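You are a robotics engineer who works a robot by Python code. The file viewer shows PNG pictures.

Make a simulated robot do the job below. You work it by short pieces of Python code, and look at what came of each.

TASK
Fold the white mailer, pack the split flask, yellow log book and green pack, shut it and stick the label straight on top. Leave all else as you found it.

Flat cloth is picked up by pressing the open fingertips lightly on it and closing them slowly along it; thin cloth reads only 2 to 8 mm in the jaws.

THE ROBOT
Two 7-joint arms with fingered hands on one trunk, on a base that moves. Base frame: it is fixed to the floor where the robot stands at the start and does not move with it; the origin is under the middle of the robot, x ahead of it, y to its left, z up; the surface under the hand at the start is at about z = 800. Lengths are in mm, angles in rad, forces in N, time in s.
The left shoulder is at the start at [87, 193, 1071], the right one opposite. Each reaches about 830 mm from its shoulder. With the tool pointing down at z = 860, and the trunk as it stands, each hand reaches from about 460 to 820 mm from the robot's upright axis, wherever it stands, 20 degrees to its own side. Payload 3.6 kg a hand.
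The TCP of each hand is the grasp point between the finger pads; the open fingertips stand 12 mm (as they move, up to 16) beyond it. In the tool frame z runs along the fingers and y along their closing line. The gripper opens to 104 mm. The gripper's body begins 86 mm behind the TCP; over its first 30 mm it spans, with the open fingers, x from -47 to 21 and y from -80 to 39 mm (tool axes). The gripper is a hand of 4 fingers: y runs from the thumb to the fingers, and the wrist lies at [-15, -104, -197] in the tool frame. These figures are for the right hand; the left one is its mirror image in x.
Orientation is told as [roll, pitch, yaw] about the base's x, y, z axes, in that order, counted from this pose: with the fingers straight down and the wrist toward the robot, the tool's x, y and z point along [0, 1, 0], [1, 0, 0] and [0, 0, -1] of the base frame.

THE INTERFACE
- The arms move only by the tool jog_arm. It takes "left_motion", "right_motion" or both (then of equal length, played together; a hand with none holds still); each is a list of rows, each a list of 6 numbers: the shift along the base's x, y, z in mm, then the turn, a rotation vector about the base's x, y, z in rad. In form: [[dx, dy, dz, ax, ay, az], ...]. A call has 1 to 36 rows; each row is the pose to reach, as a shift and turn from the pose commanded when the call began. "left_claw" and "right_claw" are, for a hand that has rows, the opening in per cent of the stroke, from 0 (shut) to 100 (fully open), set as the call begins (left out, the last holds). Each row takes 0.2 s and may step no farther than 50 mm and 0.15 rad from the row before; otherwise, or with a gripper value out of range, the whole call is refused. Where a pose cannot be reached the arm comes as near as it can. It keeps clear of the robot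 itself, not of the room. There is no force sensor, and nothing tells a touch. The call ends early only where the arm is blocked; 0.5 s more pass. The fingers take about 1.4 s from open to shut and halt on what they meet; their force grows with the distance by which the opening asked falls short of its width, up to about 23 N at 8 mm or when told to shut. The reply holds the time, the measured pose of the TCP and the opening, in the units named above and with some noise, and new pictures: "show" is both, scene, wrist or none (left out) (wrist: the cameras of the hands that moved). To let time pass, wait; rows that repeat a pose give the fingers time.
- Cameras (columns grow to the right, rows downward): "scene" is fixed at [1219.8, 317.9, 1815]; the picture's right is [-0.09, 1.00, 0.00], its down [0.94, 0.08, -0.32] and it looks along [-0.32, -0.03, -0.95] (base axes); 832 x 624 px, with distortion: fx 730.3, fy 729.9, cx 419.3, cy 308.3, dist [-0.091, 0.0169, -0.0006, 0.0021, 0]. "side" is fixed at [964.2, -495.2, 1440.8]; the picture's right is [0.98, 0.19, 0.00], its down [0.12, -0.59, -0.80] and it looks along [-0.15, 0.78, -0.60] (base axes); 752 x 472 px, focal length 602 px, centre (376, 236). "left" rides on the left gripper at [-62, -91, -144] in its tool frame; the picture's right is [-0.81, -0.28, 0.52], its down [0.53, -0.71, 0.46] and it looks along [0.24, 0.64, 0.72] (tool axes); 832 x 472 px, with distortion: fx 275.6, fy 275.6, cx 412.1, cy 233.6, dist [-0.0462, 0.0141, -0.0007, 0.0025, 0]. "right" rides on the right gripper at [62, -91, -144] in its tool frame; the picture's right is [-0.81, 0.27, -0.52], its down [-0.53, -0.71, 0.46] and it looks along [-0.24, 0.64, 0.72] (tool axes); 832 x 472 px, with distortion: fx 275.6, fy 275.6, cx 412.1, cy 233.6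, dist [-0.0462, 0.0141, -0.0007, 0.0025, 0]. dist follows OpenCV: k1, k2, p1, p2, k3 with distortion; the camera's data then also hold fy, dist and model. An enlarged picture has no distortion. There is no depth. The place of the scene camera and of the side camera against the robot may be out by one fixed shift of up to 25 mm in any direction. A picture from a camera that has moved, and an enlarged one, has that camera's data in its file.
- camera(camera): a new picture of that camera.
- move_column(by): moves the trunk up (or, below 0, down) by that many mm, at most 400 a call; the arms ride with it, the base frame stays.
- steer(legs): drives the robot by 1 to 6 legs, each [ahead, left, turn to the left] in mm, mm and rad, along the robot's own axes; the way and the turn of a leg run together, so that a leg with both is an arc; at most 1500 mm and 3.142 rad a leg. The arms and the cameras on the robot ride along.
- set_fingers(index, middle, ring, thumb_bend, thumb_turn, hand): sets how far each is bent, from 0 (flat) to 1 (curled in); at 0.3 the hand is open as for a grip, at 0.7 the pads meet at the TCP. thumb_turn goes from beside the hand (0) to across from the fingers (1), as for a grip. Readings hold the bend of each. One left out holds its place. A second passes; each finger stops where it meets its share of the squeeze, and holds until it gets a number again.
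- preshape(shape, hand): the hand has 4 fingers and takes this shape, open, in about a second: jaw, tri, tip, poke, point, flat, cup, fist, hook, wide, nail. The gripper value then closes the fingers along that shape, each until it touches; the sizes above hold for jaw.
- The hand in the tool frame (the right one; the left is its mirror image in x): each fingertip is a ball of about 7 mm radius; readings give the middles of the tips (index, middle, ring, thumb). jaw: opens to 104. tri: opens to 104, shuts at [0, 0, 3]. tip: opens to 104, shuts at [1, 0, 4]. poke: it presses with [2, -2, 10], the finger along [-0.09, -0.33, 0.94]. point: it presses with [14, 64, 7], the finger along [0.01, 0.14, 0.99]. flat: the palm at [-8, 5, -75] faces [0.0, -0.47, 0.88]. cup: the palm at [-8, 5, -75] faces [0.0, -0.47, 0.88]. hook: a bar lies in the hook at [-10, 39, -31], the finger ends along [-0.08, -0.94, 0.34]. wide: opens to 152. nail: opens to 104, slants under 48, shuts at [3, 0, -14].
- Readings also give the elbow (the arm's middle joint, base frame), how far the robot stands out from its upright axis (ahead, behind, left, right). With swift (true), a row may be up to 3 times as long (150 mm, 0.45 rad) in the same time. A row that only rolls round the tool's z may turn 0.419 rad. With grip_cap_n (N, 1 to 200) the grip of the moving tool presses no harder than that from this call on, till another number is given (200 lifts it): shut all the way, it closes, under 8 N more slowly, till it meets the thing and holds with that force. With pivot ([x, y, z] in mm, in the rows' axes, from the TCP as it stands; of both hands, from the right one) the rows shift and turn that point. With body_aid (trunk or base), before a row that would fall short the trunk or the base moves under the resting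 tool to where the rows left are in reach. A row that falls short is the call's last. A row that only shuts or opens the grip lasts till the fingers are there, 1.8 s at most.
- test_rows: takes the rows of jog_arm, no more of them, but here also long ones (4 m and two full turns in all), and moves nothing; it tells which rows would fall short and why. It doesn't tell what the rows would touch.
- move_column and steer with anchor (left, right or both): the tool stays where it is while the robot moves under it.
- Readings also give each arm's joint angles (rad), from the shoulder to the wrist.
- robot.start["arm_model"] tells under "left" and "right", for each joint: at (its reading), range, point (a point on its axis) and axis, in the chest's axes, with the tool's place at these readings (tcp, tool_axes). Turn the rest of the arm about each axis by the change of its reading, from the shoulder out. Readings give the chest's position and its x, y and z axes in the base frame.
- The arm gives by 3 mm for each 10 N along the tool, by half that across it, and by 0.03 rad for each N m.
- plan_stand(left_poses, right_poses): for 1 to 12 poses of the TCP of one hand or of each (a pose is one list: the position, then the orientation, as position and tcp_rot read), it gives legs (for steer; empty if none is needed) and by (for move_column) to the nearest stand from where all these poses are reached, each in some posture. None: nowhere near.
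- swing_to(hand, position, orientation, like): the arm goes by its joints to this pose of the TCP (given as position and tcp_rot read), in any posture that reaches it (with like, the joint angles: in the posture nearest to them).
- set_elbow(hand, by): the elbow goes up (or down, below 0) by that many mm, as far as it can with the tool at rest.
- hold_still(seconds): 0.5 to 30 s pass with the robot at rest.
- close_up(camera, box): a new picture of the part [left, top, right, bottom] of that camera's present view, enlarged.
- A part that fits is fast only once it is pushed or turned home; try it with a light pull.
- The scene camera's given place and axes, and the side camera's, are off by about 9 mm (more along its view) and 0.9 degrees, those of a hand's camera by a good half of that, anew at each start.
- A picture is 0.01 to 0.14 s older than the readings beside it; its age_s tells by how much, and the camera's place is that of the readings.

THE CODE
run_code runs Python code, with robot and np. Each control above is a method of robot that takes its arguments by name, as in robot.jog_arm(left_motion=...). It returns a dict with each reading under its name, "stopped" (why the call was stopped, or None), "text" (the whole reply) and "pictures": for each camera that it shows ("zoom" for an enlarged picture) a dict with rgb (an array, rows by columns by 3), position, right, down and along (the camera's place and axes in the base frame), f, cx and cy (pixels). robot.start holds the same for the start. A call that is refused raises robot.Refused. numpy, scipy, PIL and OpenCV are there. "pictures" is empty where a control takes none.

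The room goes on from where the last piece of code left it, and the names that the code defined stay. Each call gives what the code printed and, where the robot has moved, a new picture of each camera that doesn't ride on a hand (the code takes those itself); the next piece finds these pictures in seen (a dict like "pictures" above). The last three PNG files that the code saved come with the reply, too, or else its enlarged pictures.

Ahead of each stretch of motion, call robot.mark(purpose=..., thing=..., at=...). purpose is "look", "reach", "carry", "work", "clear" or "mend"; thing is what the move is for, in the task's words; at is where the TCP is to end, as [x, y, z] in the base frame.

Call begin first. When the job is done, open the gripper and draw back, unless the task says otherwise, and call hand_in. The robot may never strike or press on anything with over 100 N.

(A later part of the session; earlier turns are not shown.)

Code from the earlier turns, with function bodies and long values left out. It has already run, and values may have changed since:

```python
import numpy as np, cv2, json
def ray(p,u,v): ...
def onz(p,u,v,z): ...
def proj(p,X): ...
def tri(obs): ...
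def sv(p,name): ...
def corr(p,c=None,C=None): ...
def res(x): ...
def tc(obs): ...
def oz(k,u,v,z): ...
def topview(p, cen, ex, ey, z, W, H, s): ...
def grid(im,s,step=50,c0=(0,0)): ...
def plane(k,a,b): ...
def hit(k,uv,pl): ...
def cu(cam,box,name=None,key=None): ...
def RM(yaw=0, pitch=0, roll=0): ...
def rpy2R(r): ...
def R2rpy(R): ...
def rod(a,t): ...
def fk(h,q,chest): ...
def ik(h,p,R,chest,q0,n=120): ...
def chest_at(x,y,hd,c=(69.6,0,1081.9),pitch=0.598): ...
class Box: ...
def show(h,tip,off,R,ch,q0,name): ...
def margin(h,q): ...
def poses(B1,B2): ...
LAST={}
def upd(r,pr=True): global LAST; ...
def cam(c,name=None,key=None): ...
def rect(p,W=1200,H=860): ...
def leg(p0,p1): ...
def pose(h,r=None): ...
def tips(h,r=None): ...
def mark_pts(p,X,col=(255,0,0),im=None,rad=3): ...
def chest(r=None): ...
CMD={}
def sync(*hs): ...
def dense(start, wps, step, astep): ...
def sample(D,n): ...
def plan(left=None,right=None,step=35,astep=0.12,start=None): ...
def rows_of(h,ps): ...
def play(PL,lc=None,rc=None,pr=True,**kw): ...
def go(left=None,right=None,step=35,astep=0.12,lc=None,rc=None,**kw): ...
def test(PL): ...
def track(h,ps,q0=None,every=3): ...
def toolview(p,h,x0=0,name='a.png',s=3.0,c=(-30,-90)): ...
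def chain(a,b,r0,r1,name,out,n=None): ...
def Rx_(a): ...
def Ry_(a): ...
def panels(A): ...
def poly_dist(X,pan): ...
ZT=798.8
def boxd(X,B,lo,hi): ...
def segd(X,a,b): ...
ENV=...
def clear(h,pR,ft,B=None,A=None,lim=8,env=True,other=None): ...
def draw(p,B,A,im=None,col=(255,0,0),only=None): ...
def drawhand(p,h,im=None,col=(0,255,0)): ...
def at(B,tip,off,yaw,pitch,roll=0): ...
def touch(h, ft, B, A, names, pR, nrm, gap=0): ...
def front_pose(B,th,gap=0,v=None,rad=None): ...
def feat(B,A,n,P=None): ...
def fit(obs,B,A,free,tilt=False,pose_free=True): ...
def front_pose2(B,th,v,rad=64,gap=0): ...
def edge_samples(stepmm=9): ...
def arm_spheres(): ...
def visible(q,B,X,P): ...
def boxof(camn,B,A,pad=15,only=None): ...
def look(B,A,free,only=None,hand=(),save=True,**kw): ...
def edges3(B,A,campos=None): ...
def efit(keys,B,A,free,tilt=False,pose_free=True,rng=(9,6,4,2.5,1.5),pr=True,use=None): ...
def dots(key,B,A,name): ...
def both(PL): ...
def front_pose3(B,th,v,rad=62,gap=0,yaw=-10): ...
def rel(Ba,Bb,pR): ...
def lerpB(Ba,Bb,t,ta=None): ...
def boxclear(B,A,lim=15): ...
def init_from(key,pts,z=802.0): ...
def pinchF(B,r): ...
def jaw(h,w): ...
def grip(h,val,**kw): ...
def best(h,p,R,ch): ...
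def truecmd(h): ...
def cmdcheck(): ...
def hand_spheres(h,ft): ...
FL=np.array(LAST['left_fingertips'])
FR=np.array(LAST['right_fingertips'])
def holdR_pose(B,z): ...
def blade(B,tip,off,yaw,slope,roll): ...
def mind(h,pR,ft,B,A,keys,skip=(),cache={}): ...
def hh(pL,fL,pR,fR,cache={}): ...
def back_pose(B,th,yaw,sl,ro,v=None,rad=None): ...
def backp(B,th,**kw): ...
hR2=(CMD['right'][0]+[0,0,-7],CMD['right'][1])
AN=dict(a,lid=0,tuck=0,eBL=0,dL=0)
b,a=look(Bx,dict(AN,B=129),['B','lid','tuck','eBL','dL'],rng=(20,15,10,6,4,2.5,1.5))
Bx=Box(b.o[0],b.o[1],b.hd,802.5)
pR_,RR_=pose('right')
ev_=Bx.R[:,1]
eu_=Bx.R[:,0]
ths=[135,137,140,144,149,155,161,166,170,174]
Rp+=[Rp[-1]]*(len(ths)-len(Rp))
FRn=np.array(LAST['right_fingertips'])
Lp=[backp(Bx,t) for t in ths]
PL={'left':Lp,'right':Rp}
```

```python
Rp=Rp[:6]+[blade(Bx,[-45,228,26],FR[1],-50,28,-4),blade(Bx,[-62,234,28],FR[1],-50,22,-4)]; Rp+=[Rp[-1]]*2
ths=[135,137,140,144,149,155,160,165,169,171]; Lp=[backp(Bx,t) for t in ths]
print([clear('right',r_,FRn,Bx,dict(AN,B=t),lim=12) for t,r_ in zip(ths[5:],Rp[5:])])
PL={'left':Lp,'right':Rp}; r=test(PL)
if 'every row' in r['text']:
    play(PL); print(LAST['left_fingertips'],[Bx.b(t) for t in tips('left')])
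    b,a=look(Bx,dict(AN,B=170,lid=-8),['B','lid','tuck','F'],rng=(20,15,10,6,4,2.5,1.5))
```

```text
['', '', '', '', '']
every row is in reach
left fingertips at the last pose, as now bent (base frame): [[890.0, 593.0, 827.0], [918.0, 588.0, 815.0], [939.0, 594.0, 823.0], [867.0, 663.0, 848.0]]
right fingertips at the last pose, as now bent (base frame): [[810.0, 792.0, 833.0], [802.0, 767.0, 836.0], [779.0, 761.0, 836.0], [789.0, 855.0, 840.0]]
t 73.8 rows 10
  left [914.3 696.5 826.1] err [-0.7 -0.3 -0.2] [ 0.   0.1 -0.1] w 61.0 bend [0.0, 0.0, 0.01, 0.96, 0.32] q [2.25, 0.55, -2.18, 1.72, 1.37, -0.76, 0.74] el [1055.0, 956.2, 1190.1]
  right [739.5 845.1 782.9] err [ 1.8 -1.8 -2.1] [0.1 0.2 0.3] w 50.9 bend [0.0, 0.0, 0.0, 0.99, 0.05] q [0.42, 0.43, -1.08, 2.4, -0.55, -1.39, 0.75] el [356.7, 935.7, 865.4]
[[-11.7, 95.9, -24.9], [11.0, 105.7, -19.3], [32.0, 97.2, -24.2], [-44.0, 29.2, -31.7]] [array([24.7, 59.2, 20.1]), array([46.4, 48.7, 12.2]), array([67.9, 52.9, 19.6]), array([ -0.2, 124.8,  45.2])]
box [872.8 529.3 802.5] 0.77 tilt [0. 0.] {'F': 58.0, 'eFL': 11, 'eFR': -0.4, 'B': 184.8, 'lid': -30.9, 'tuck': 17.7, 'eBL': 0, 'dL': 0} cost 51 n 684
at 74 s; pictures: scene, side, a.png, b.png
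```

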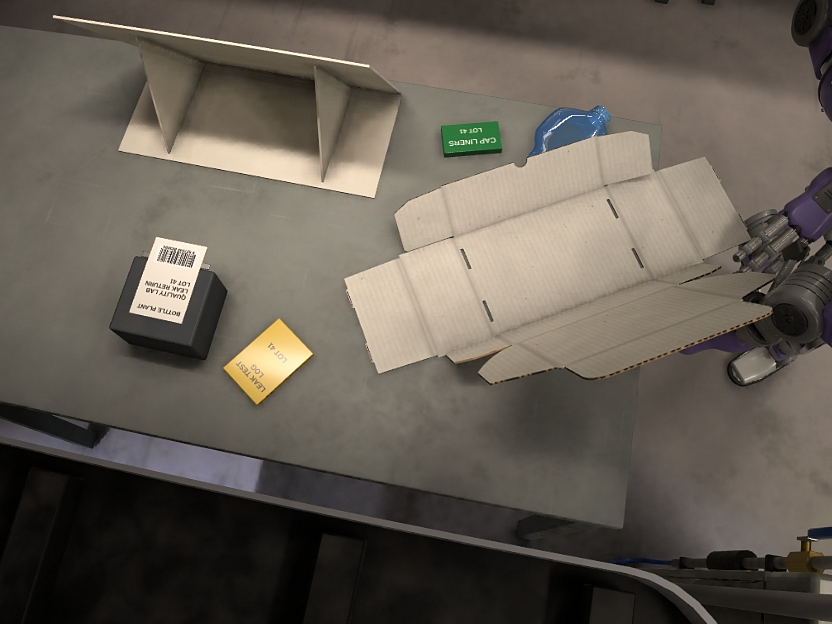

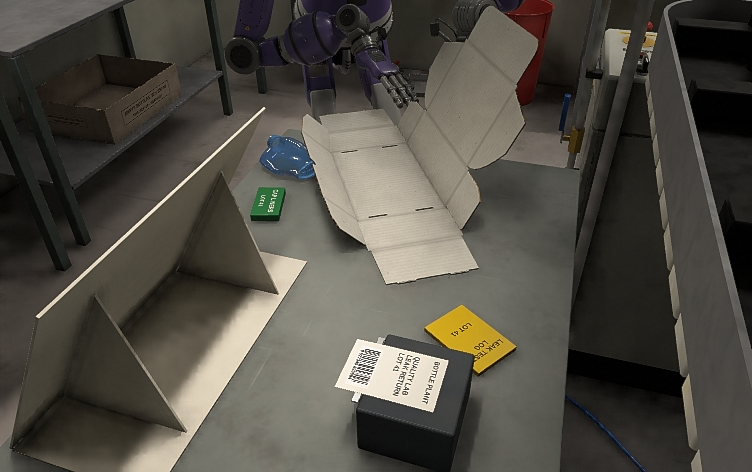

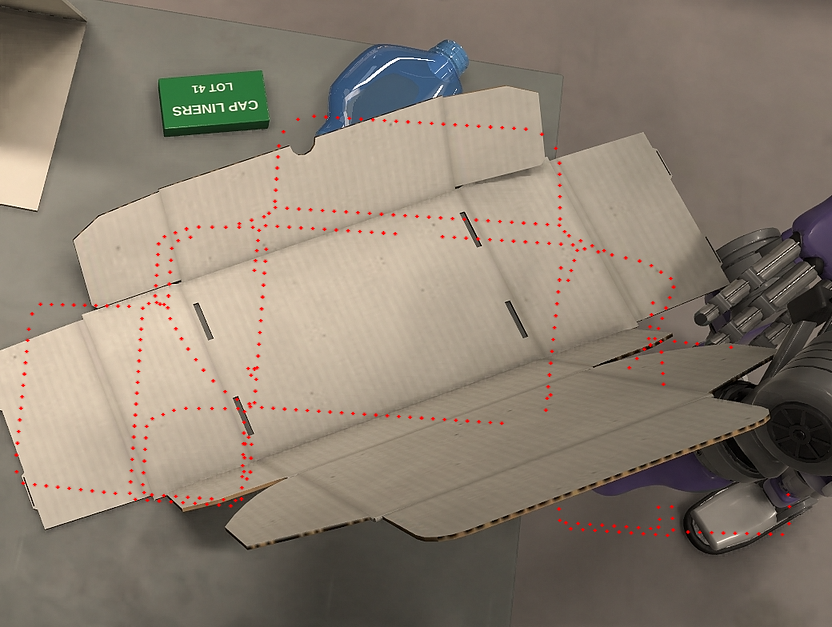

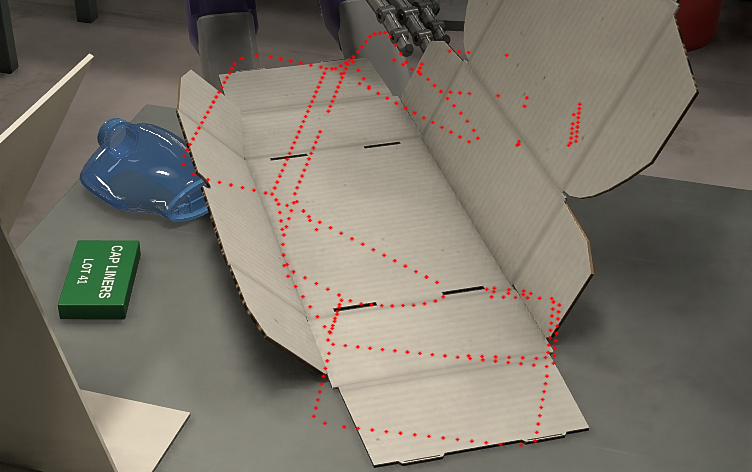

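```python
b=init_from('A',dict(slRf=(203,321),slRb=(243,415),slLf=(470,229),slLb=(516,319)))
Bx,AN=look(b,dict(F=45,eFL=11,B=66),['F','B','lid','tuck','eBL','eFL','dL'],tilt=True,rng=(20,15,10,6,4,2.5,1.5))
print(clear('left',pose('left'),LAST['left_fingertips'],Bx,AN,lim=30),'|',clear('right',pose('right'),LAST['right_fingertips'],Bx,AN,lim=30))
cu('scene',[500,80,680,215],'c.png','A2'); cu('side',[230,115,350,200],None,'B2')
```

```text
box [793.4 495.3 802.7] 25.03 tilt [-0.  -0.5] {'F': 45.6, 'eFL': 11.9, 'B': 62.2, 'lid': -0.3, 'tuck': 0.3, 'eBL': -0.7, 'dL': 1.1} cost 68 n 956
B:thumb2 15; eBL:thumb2 13; lid:wrist 8; tuck:wrist 10; dL:camera -1; table:middle_tip 9 | iL:ring_tip 29
at 74 s; pictures: a.png, b.png, c.png
```

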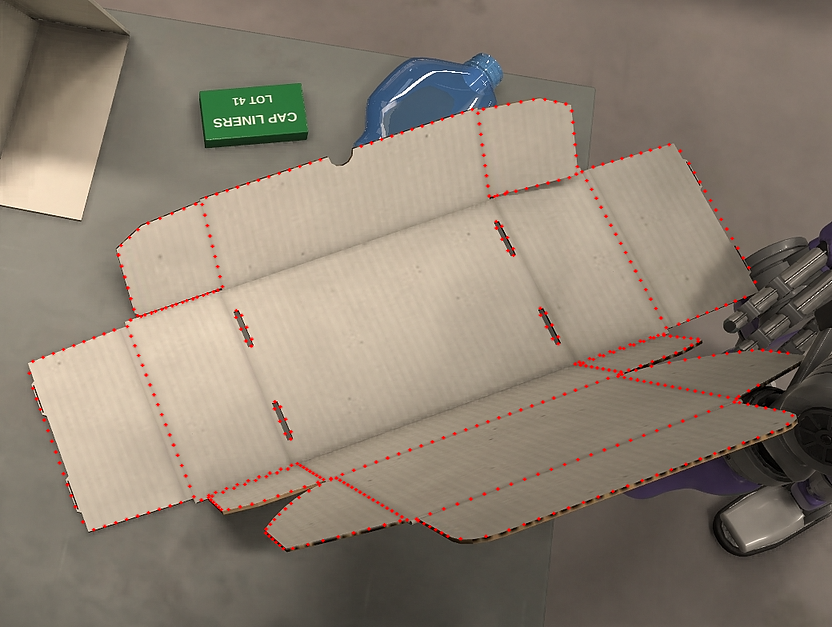

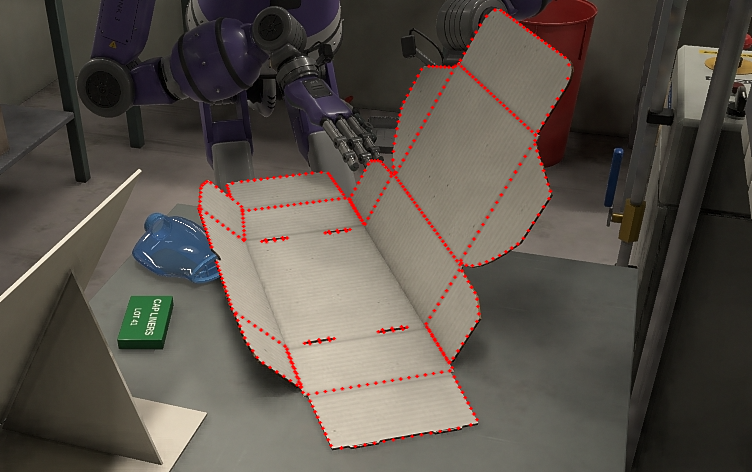

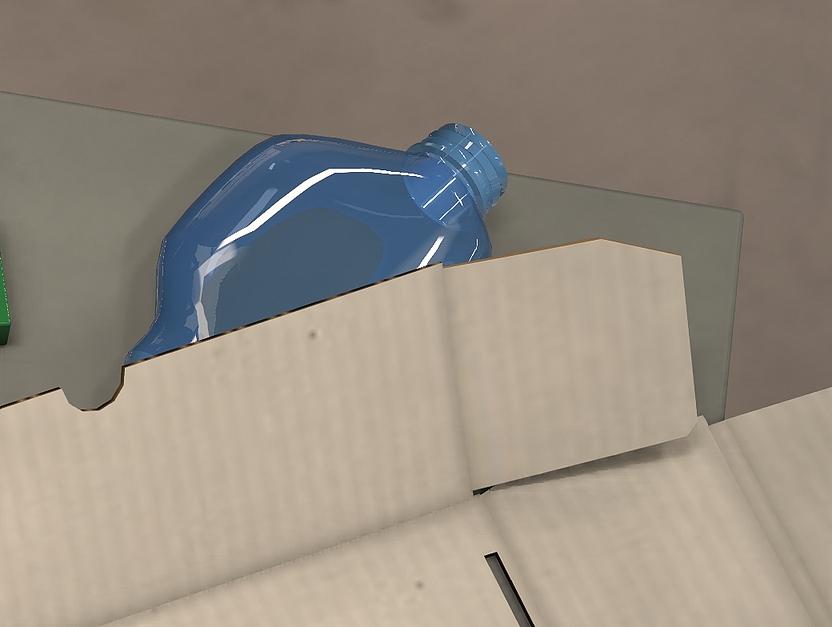

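```python
Bx=Box(Bx.o[0],Bx.o[1],Bx.hd,802.5); AN=dict(F=45.5,eFL=11.5,B=62)
ENV['flask']=lambda X:boxd(X,Box(612,520,-38,ZT),[-80,-52,0],[78,45,45])
Bn=Box(850,503,25,802.5)
FR=np.array([[12,98,-25],[-11,107.5,-21],[-33,98,-24],[40,42,-47.]])
out=[]
for u0 in(-62,-55,-48):
 for v0 in(75,88):
  for yaw in(-72,-80,-90):
    for sl in(18,22,27):
      for ro in(-10,0,10):
        w=blade(Bn,[u0,v0,7],FR[1],yaw,sl,ro); A_=dict(AN,B=168,lid=-5)
        c1=mind('right',w,FR,Bn,A_,['B','lid']); c2=mind('right',w,FR,Bn,AN,['F','eFL']); c3=mind('right',w,FR,Bn,AN,['base','oL','iL'],skip=['middle','index','ring']); c4=mind('right',w,FR,Bn,A_,['eBL'])
        out.append((min(c1,2)+min(c2,5)+min(c3,7)+0.5*min(c4,3),u0,v0,yaw,sl,ro,c1,c2,c3,c4))
for t in sorted(out)[::-1][:8]: print(np.round(t,0))
```

```text
[ 15. -48.  88. -80.  27. -10.   1.   6.   7.  10.]
[ 14. -55.  88. -90.  27. -10.   2.   4.   7.   3.]
[ 12. -48.  88. -80.  27.   0.  -1.   5.  15.   7.]
[ 12. -55.  88. -80.  27. -10.   3.   1.   7.  17.]
[ 10. -48.  88. -90.  27. -10.   0.   9.   7.  -4.]
[ 10. -48.  75. -80.  27. -10.  -4.   6.   7.   9.]
[  9. -55.  88. -80.  27.   0.   0.   0.  15.  14.]
[  9. -62.  88. -90.  27. -10.   4.  -1.   7.  10.]
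at 74 s; pictures: none, as the robot has not moved
```

```python
def holdlow(B,z): return blade(B,[-50,88,z],FR[1],-82,28,-6)
preL=back_pose(Bn,50,-103,5,20,v=62,rad=70)
apL=[blade(Bn,[135,50,45],FL[0],-112,40,12),blade(Bn,[140,58,48],FL[0],-106,20,16),preL]
apR=[blade(Bx,[55,218,42],FR[1],-74,20,-4),blade(Bx,[-25,150,38],FR[1],-80,24,-6),holdlow(Bx,22),(*holdlow(Bx,-12),8)]
PL=plan(left=apL,right=apR,step=28,astep=0.11)
print([Bx.b(t) for t in tips('left')],Bx.b(preL[0]+preL[1]@FL[0]))
for i,(l,r_) in enumerate(zip(PL['left'],PL['right'])): print(i,clear('left',l,FL,Bx,AN,lim=15,other=(r_,FR)),'|',clear('right',r_,FR,Bx,AN,lim=10))
print(clear('left',preL,FL,Bn,AN,lim=20)); test(PL)
```

```text
[array([135.8,  50.6,  20.1]), array([151.8,  32.6,  12.2]), array([173.4,  28.2,  19.6]), array([138. , 120.7,  45.2])] [187.1  44.9  46.7]
0 dL:camera 4 | 
1 dL:camera 13 | 
2  | 
3  | 
4  | 
5  | 
6  | 
7  | 
8  | 
9  | base:middle_tip 4; F:ring_tip 9; table:middle_tip 8
10  | base:middle_tip -4; F:ring_tip 3; eFL:palm 6; oL:index2 6; table:middle_tip 0
11  | base:ring_tip -8 (index2 -4); F:ring_tip -1 (ring2 1); eFL:palm 1; oL:index2 -0; table:middle_tip -8 (index2 -0)
12  | base:index2 -8; F:ring2 -4; eFL:palm -4; oL:index2 -8; bL:thumb2 6; iL:thumb2 9; table:middle_tip -15 (index2 -8)
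B:index_tip 14; lid:index_tip 19
every row is in reach
left fingertips at the last pose, as now bent (base frame): [[945.0, 617.0, 848.0], [968.0, 609.0, 855.0], [985.0, 622.0, 862.0], [913.0, 673.0, 810.0]]
right fingertips at the last pose, as now bent (base frame): [[723.0, 576.0, 792.0], [711.0, 554.0, 789.0], [688.0, 548.0, 795.0], [713.0, 640.0, 804.0]]
at 74 s; pictures: scene, side
```

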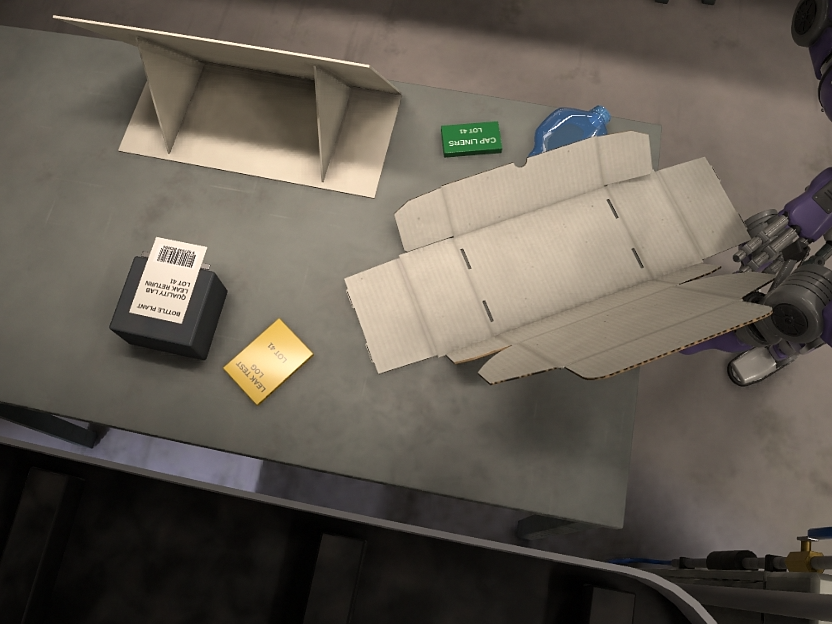

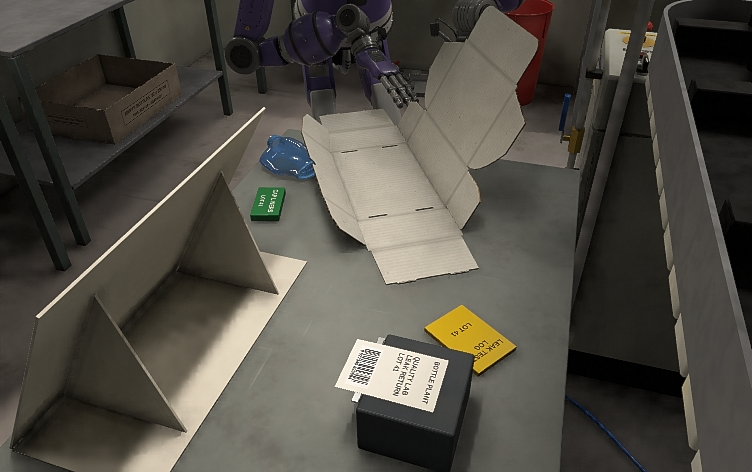

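```python
def holdlow(B,z): return blade(B,[-46,88,z],FR[1],-83,29,-6)
apR=[blade(Bx,[55,218,42],FR[1],-74,20,-4),blade(Bx,[-22,150,40],FR[1],-80,25,-6),holdlow(Bx,22),(*holdlow(Bx,-4),8)]
PL=plan(left=apL,right=apR,step=28,astep=0.11)
drag=[holdlow(lerpB(Bx,Bn,t),-4) for t in(0.08,0.25,0.45,0.65,0.85,1.0)]
PL['right']+=[PL['right'][-1]]+drag; PL['left']+=[PL['left'][-1]]*(len(drag)+1)
robot.mark(purpose='mend',thing='white mailer',at=drag[-1][0].tolist())
play(PL); print(LAST['right_fingertips'])
b,a=look(Bn,AN,['F','B','eFL'],rng=(25,15,10,6,4,2.5,1.5)); print([b.b(t) for t in tips('right')])
cu('scene',[500,80,680,235],'c.png','A2')
```

```text
t 78.1 rows 19
  left [966.4 691.2 784.8] err [-0.9 -1.1  0.1] [-0.2 -0.1 -0.1] w 60.3 bend [0.0, 0.0, 0.01, 0.94, 0.32] q [1.67, 0.82, -1.98, 1.95, -0.42, -1.09, 1.59] el [1083.3, 1048.6, 1051.9]
  right [717.3 650.4 767.9] err [-0.6 -2.9  4. ] [-0.8 -0.7 -0.4] w 50.6 bend [0.0, 0.0, 0.0, 0.99, 0.06] q [0.78, 0.55, -0.78, 2.1, 0.0, -1.33, 0.75] el [366.6, 821.9, 893.6]
[[14.0, 97.8, -28.5], [-10.9, 109.2, -24.0], [-33.3, 98.6, -24.1], [40.2, 40.4, -47.0]]
box [830.1 495.3 802.5] 20.1 tilt [0. 0.] {'F': 44.9, 'eFL': 11.5, 'B': 56.4} cost 72 n 891
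[array([-12.4,  98.8,   5.7]), array([-33.8,  81. ,   5.1]), array([-58.1,  85.7,   5.7]), array([ -1. , 163. ,  13.7])]
at 78 s; pictures: scene, side, a.png, b.png, c.png
```

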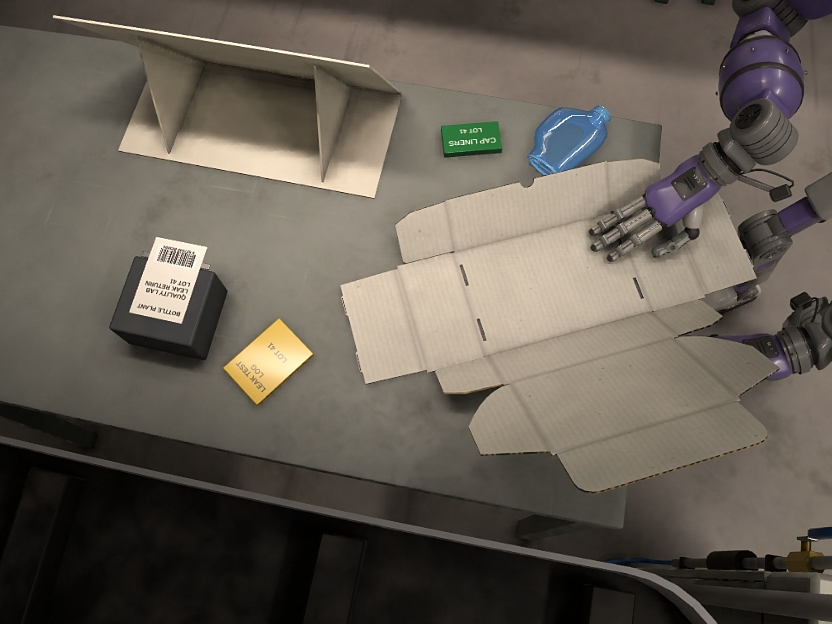

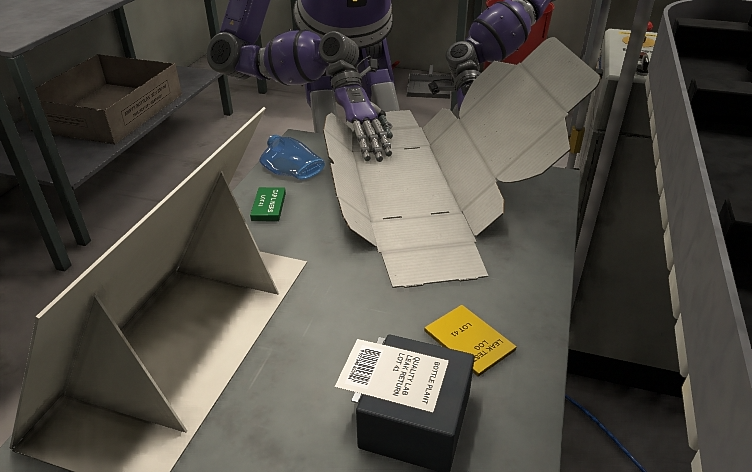

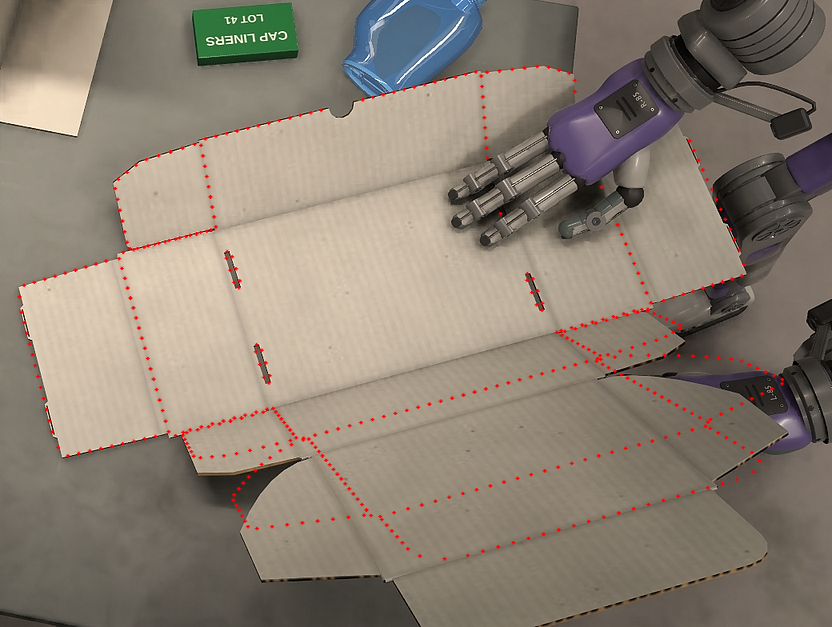

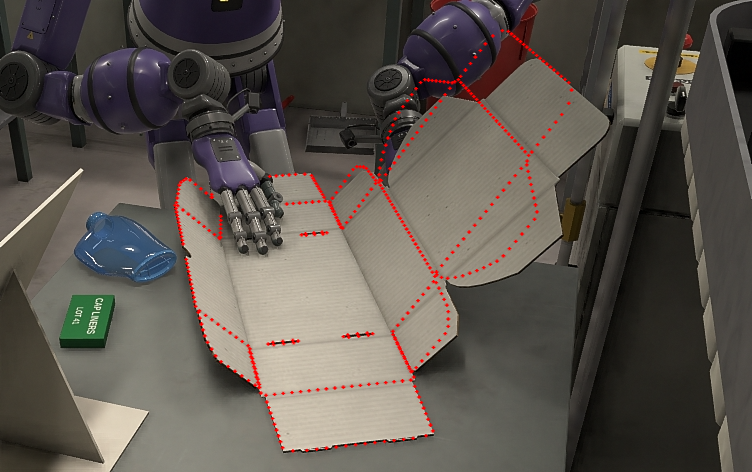

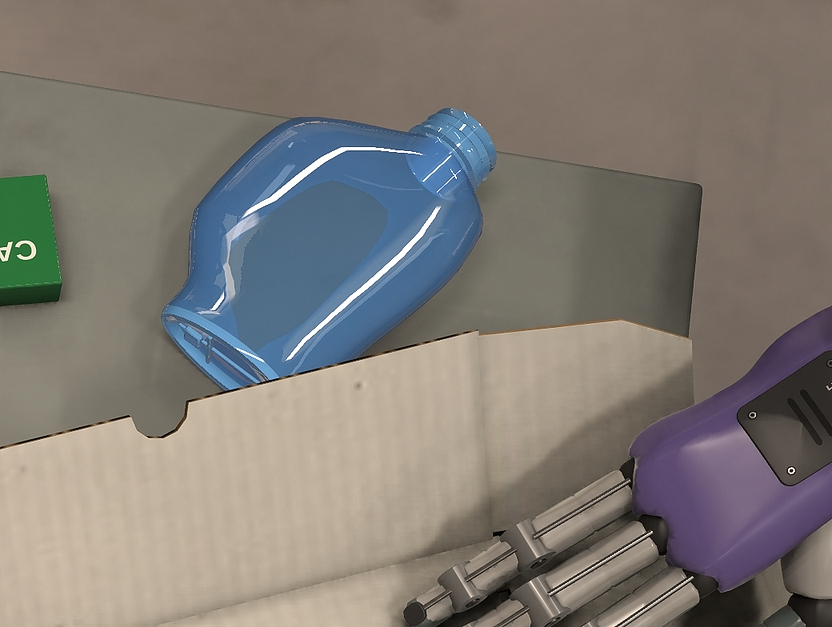

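```python
Bx,AN=look(Box(b.o[0],b.o[1],b.hd,802.5),dict(AN,B=44),['F','B','eFL','lid','tuck','eBL','dL'],rng=(15,10,6,4,2.5,1.5))
print(clear('left',pose('left'),LAST['left_fingertips'],Bx,AN,lim=40)); print([Bx.b(t) for t in tips('left')]); cam('left','c.png')
```

```text
box [830.  495.5 802.5] 20.11 tilt [0. 0.] {'F': 44.8, 'eFL': 11.3, 'B': 45.7, 'lid': -0.4, 'tuck': 0.3, 'eBL': 0.0, 'dL': 1.4} cost 60 n 895
B:index2 4; eBL:index1 7; lid:index1 3; dL:index1 3; table:thumb_tip 38
[array([148.8,  74.5,  44.7]), array([167.7,  59.8,  52.7]), array([188.9,  66. ,  59.7]), array([138.3, 138.2,   7.5])]
at 78 s; pictures: a.png, b.png, c.png
```

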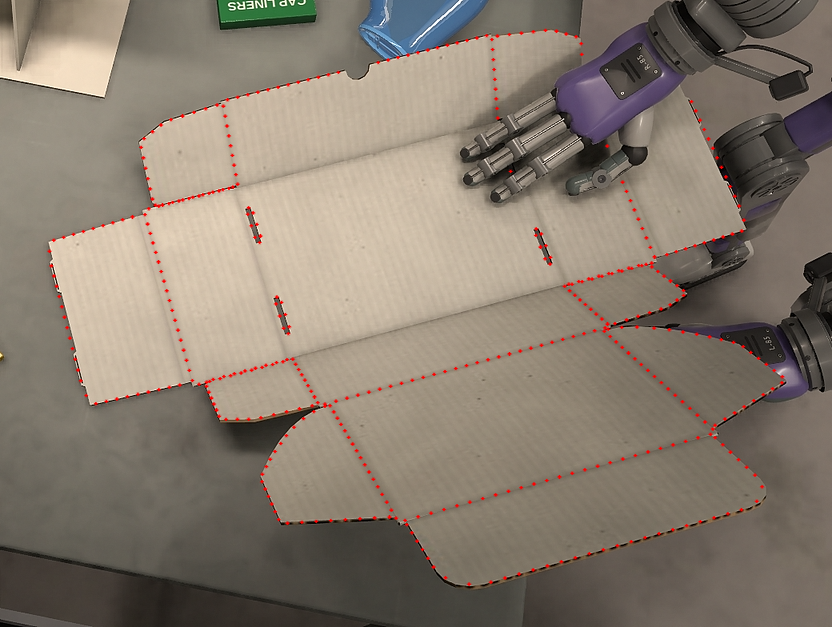

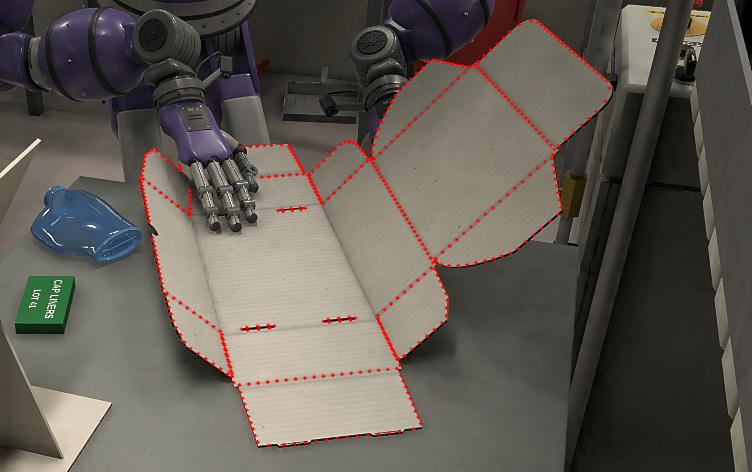

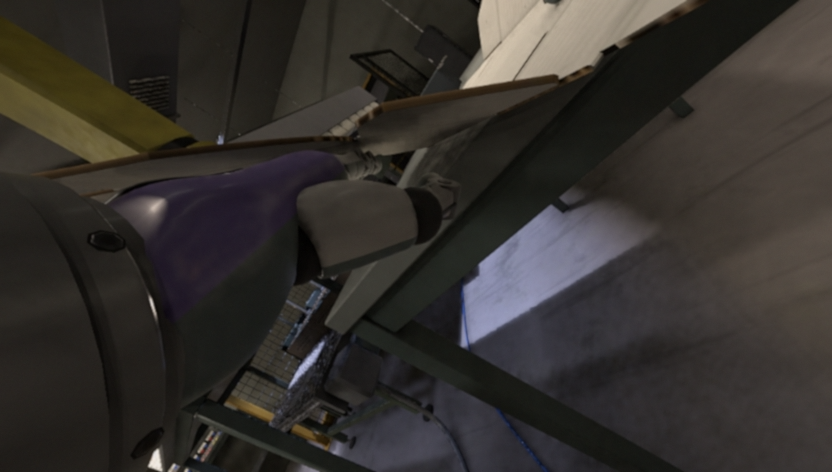

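```python
FRn=np.array(LAST['right_fingertips']); FL=np.array(LAST['left_fingertips'])
mid=CMD['right'][0]+CMD['right'][1]@FR[1]
R2=rod(CMD['right'][1][:,0],np.radians(0))@CMD['right'][1]
R2=blade(Bn,[0,0,0],FR[1],-83,32,-6)[1]; hR2=(mid+[0,0,-11]-R2@FR[1],R2)
ths=[52,60,68,76,84,92,100,108,116,124,132,140,147,153,158,162,165]
Lp=[backp(Bx,t,v=76,rad=np.interp(t,[52,80,140,170],[74,66,64,60])) for t in ths]
for t,l in list(zip(ths,Lp))[::2]:
    A_=dict(AN,B=t); print(t,clear('left',l,FL,Bx,A_,lim=4,other=(pose('right'),FRn)),'|R',clear('right',pose('right'),FRn,Bx,A_,lim=3,env=False),'|',boxclear(Bx,A_,10))
PL=plan(left=Lp,step=11,astep=0.09); PL['right']=[hR2]*len(PL['left']); PL['left']=[CMD['left']]+PL['left']; PL['right']=[hR2]+PL['right']; test(PL)
```

```text
52 B:index2 -2; eBL:index1 1; lid:index2 -2; dL:index1 -1 |R base:middle_tip -2 | 
68 B:index2 -1; lid:index2 1; dL:index1 2 |R base:middle_tip -2 | 
84 B:index_tip 0 (index2 1); lid:index2 4 |R base:middle_tip -2 | 
100 B:index_tip -0 |R base:middle_tip -2 | 
116 B:index_tip 0 |R base:middle_tip -2 | 
132 B:index_tip 0 |R base:middle_tip -2 | 
147 B:index_tip 0 |R base:middle_tip -2 | 
158 B:index_tip -0; other:thumb_tip 22 |R base:middle_tip -2; dL:palm -13 | 
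165 B:middle_tip 0; other:thumb_tip 15 |R base:middle_tip -2; eBL:thumb3 -2; lid:index2 -5; dL:middle1 -10 | 
every row is in reach
left fingertips at the last pose, as now bent (base frame): [[828.0, 574.0, 827.0], [851.0, 571.0, 819.0], [870.0, 582.0, 827.0], [782.0, 629.0, 854.0]]
right fingertips at the last pose, as now bent (base frame): [[787.0, 585.0, 792.0], [773.0, 562.0, 791.0], [748.0, 558.0, 793.0], [776.0, 649.0, 805.0]]
at 78 s; pictures: scene, side
```

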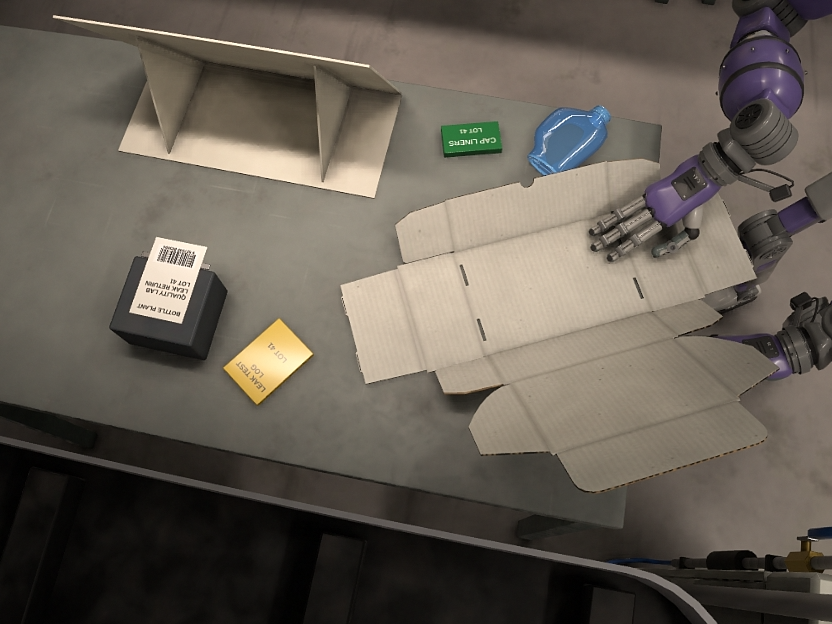

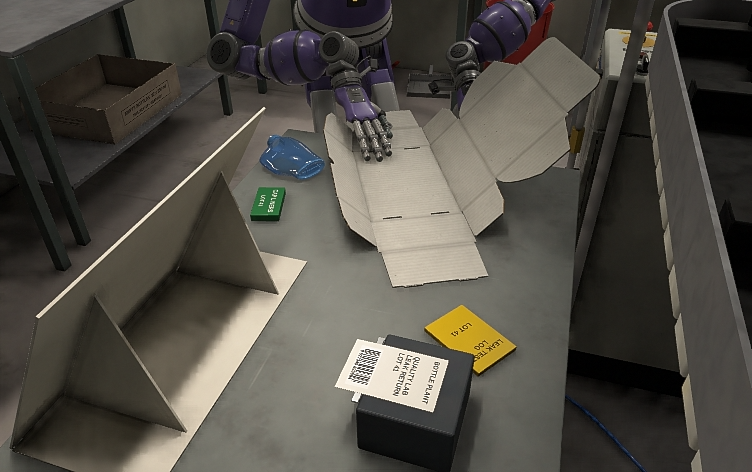

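```python
robot.mark(purpose='work',thing='white mailer back wall',at=Lp[-1][0].tolist())
PL=plan(left=Lp[:9],step=11,astep=0.09); PL['left']=[CMD['left']]+PL['left']; PL['right']=[hR2]*len(PL['left'])
play(PL)
b,a=look(Bx,dict(AN,B=118),['B','lid'],rng=(15,10,6,4,2.5,1.5),save=False)
if np.linalg.norm(b.o-Bx.o)<9 and abs(b.hd-Bx.hd)<4:
    Bx=b; Lp=[backp(Bx,t,v=76,rad=np.interp(t,[52,80,140,170],[74,66,64,60])) for t in ths[9:]]
    play(both(plan(left=Lp,step=10,astep=0.09)))
    b,a=look(Bx,dict(AN,B=164,dL=-15),['B','lid','dL','eBL'],rng=(15,10,6,4,2.5,1.5))
print(LAST['left_fingertips'],[b.b(t) for t in tips('left')],[b.b(t) for t in tips('right')])
```

```text
t 81.0 rows 12
  left [903.3 677.7 861.1] err [-1.3  0.7  0.7] [-0.   0.   0.2] w 61.9 bend [0.0, 0.0, 0.01, 0.94, 0.32] q [2.26, 0.51, -2.11, 1.88, 0.93, -0.95, 0.82] el [1042.6, 947.2, 1200.0]
  right [720.8 650.  769.8] err [ 3.8 -4.7 11.4] [-2.9 -2.5 -0.5] w 51.0 bend [0.0, 0.0, 0.0, 0.99, 0.05] q [0.77, 0.54, -0.78, 2.08, 0.0, -1.33, 0.75] el [369.6, 823.7, 896.5]
box [829.7 495.1 802.5] 20.21 tilt [0. 0.] {'F': 44.8, 'eFL': 11.3, 'B': 116.8, 'lid': -1.0, 'tuck': 0.3, 'eBL': 0.0, 'dL': 1.4} cost 93 n 735
t 83.8 rows 10
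  left [822.7 673.  836.9] err [ 2.7 -1.5  5.3] [-3.  -0.3  1.8] w 71.3 bend [0.0, 0.0, 0.01, 0.87, 0.35] q [2.16, 0.35, -2.01, 1.74, 1.15, -1.04, 1.33] el [1010.0, 906.4, 1167.3]
  right [719.6 649.1 770.6] err [ 2.6 -5.6 12.2] [-2.8 -2.1 -1.2] w 52.1 bend [0.0, 0.0, 0.0, 0.99, 0.05] q [0.78, 0.54, -0.77, 2.08, 0.01, -1.34, 0.76] el [372.6, 822.9, 896.4]
box [825.4 492.9 802.5] 19.71 tilt [0. 0.] {'F': 44.8, 'eFL': 11.3, 'B': 143.5, 'lid': 24.7, 'tuck': 0.3, 'eBL': -16.5, 'dL': -19.1} cost 66 n 648
[[-8.5, 101.4, -32.2], [11.4, 105.9, -20.0], [32.0, 97.2, -24.2], [-45.4, 23.1, -31.7]] [array([36.5, 66.1, 40.4]), array([56.4, 62.3, 28. ]), array([77.6, 67.1, 34.8]), array([  8.8, 146.2,  58.1])] [array([-10.4,  94.9,   5.1]), array([-31.8,  78.9,   5.7]), array([-53.2,  83.6,   7.4]), array([  6.4, 158.7,  17.6])]
at 84 s; pictures: scene, side, a.png, b.png
```

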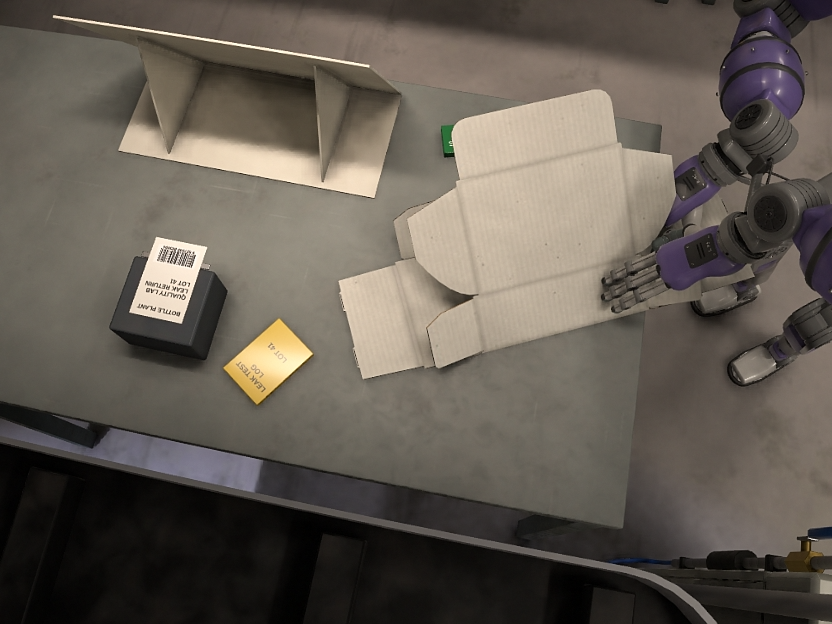

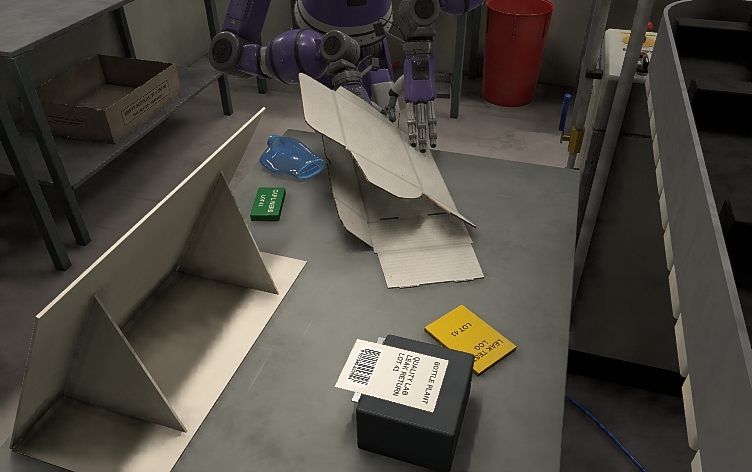

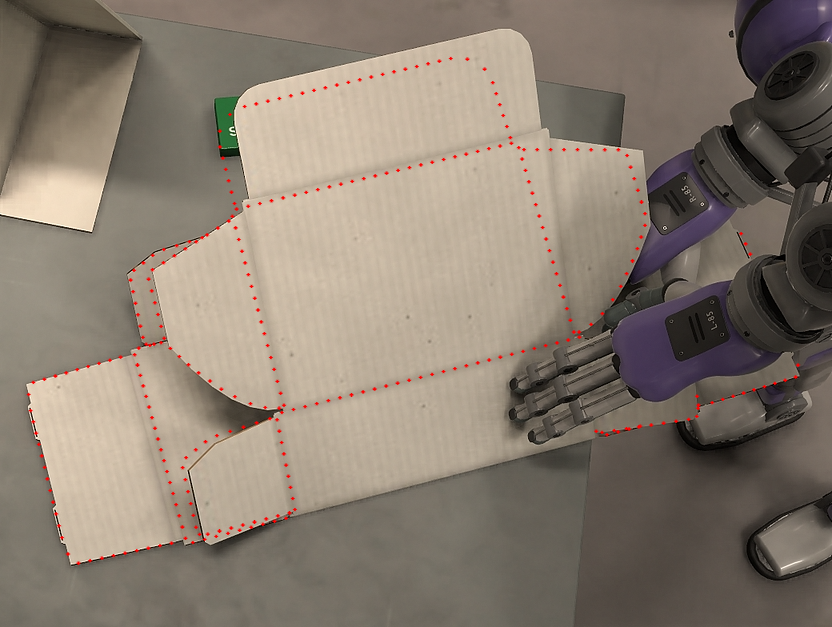

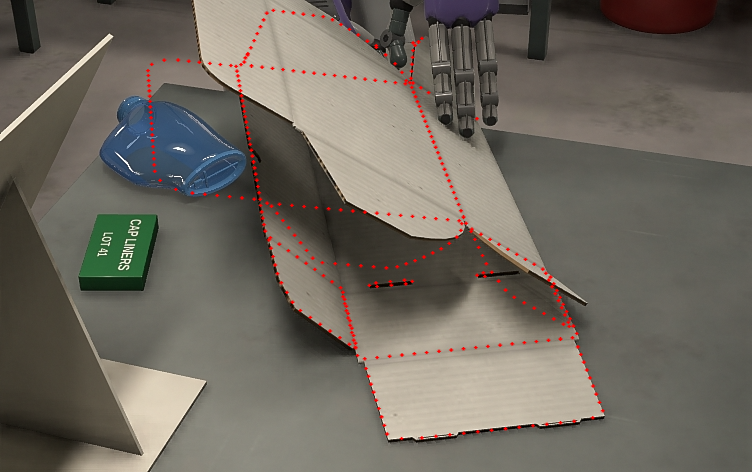

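```python
b,a=look(b,dict(AN,B=145,lid=0,dL=0,eBL=-20,eBR=-25),['B','lid','dL','eBL','eBR','dR','tuck'],rng=(15,10,6,4,2.5,1.5),tilt=True)
print(clear('left',pose('left'),LAST['left_fingertips'],b,a,lim=6),'|',clear('right',pose('right'),LAST['right_fingertips'],b,a,lim=10))
cu('side',[390,170,500,270],'b.png'); cam('right','c.png')
```

```text
box [825.4 491.6 802.6] 19.78 tilt [ 0.  -0.2] {'F': 44.8, 'eFL': 11.3, 'B': 143.0, 'lid': 0.5, 'tuck': -0.0, 'eBL': -19.2, 'dL': 4.8, 'eBR': -17.0, 'dR': 0.3} cost 48 n 665
B:index_tip -2; eBL:thumb_tip 5; dL:thumb_tip 1 | base:index_tip -2; dL:palm 10; oL:index2 10; table:index_tip 2
at 84 s; pictures: a.png, b.png, c.png
```

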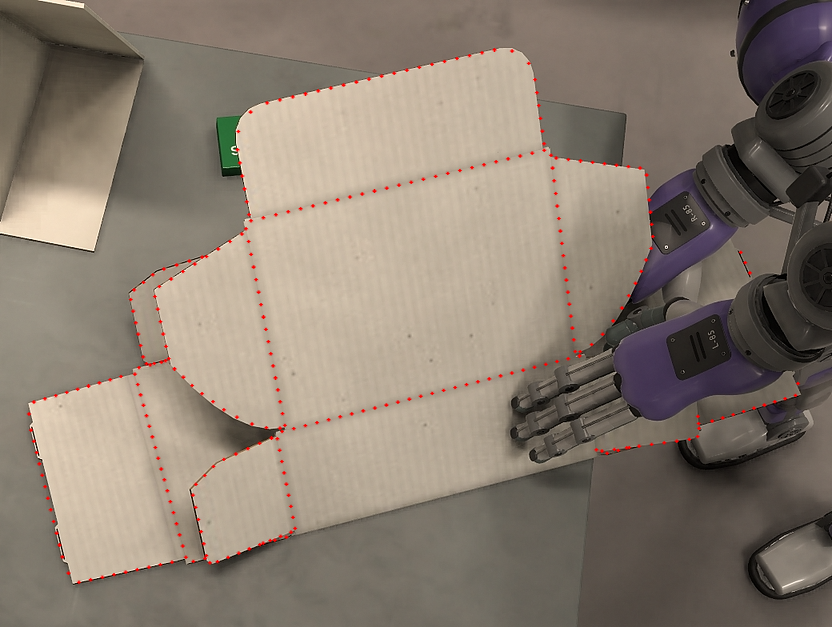

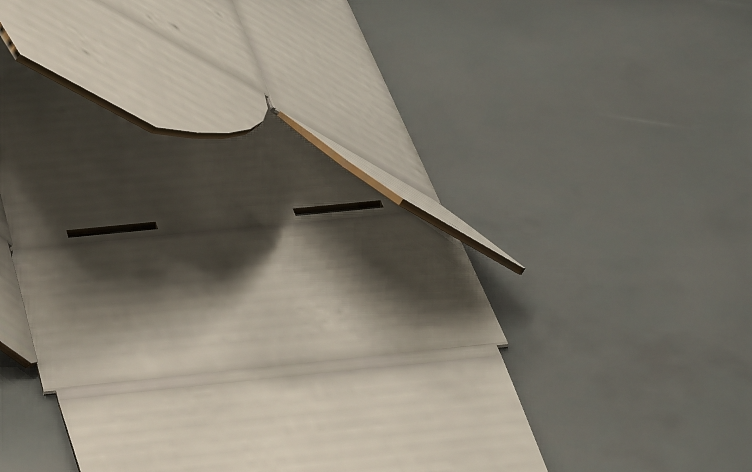

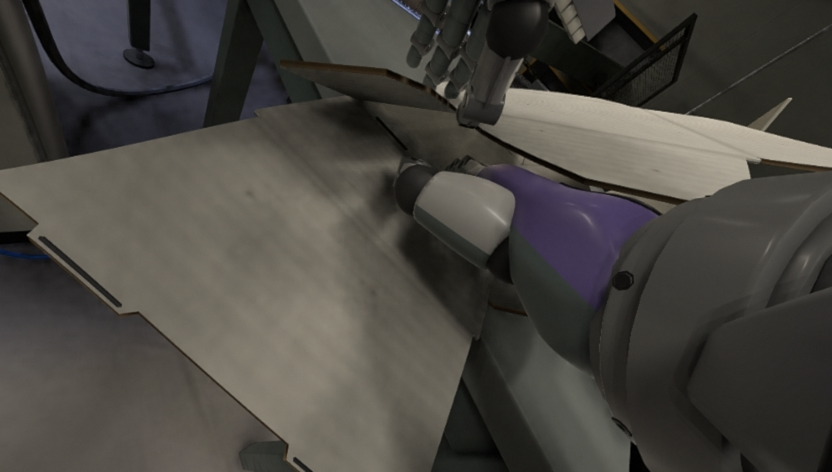

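```python
Bx=Box(b.o[0],b.o[1],b.hd,802.5)
bp=lambda t:backp(Bx,t,v=76,rad=np.interp(t,[30,52,80,140,170],[74,72,66,64,60]))
play(both(plan(left=[bp(152),bp(145)],step=12,astep=0.09)))
upd(robot.hold_still(seconds=10),False)
robot.mark(purpose='clear',thing='white mailer back wall',at=bp(60)[0].tolist())
play(both(plan(left=[bp(t) for t in range(135,59,-15)],step=18,astep=0.12)))
b,a=look(Bx,dict(a,B=62,eBL=-8,eBR=-8,dL=2),['B','lid','dL','eBL','eBR'],rng=(25,15,10,6,4,2.5,1.5))
print(clear('left',pose('left'),LAST['left_fingertips'],b,a,lim=30))
```

```text
t 84.9 rows 3
  left [843.2 669.6 855. ] err [-0.  -3.8  1.9] [-1.1 -0.1  1.3] w 63.0 bend [0.0, 0.0, 0.01, 0.89, 0.3] q [2.2, 0.35, -2.0, 1.69, 1.28, -1.06, 0.99] el [1011.4, 907.4, 1186.1]
  right [718.9 650.4 767.2] err [ 1.9 -4.3  8.8] [-2.5 -2.1 -1.1] w 51.2 bend [0.0, 0.0, 0.0, 0.98, 0.05] q [0.78, 0.54, -0.77, 2.09, 0.01, -1.34, 0.76] el [371.3, 826.2, 895.1]
t 97.8 rows 11
  left [945.6 678.1 796.7] err [-1.5  0.5 -0.1] [-0.   0.1  0.2] w 61.6 bend [0.0, 0.0, 0.01, 0.93, 0.3] q [1.73, 0.78, -2.02, 1.96, -0.4, -1.05, 1.55] el [1080.7, 1030.5, 1063.9]
  right [722.6 652.4 768.1] err [ 5.6 -2.3  9.7] [-2.1 -1.6  0.7] w 53.7 bend [0.0, 0.0, 0.0, 0.97, 0.1] q [0.8, 0.55, -0.78, 2.09, 0.04, -1.34, 0.74] el [371.4, 817.1, 899.2]
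box [822.4 489.6 802.5] 20.4 tilt [0. 0.] {'F': 44.8, 'eFL': 11.3, 'B': 77.1, 'lid': -17.4, 'tuck': -0.0, 'eBL': -3.9, 'dL': -17.4, 'eBR': -4.4, 'dR': 0.3} cost 92 n 866
B:index_tip 23; eBL:thumb2 21; lid:index2 26; dL:index1 26
at 98 s; pictures: scene, side, a.png, b.png
```

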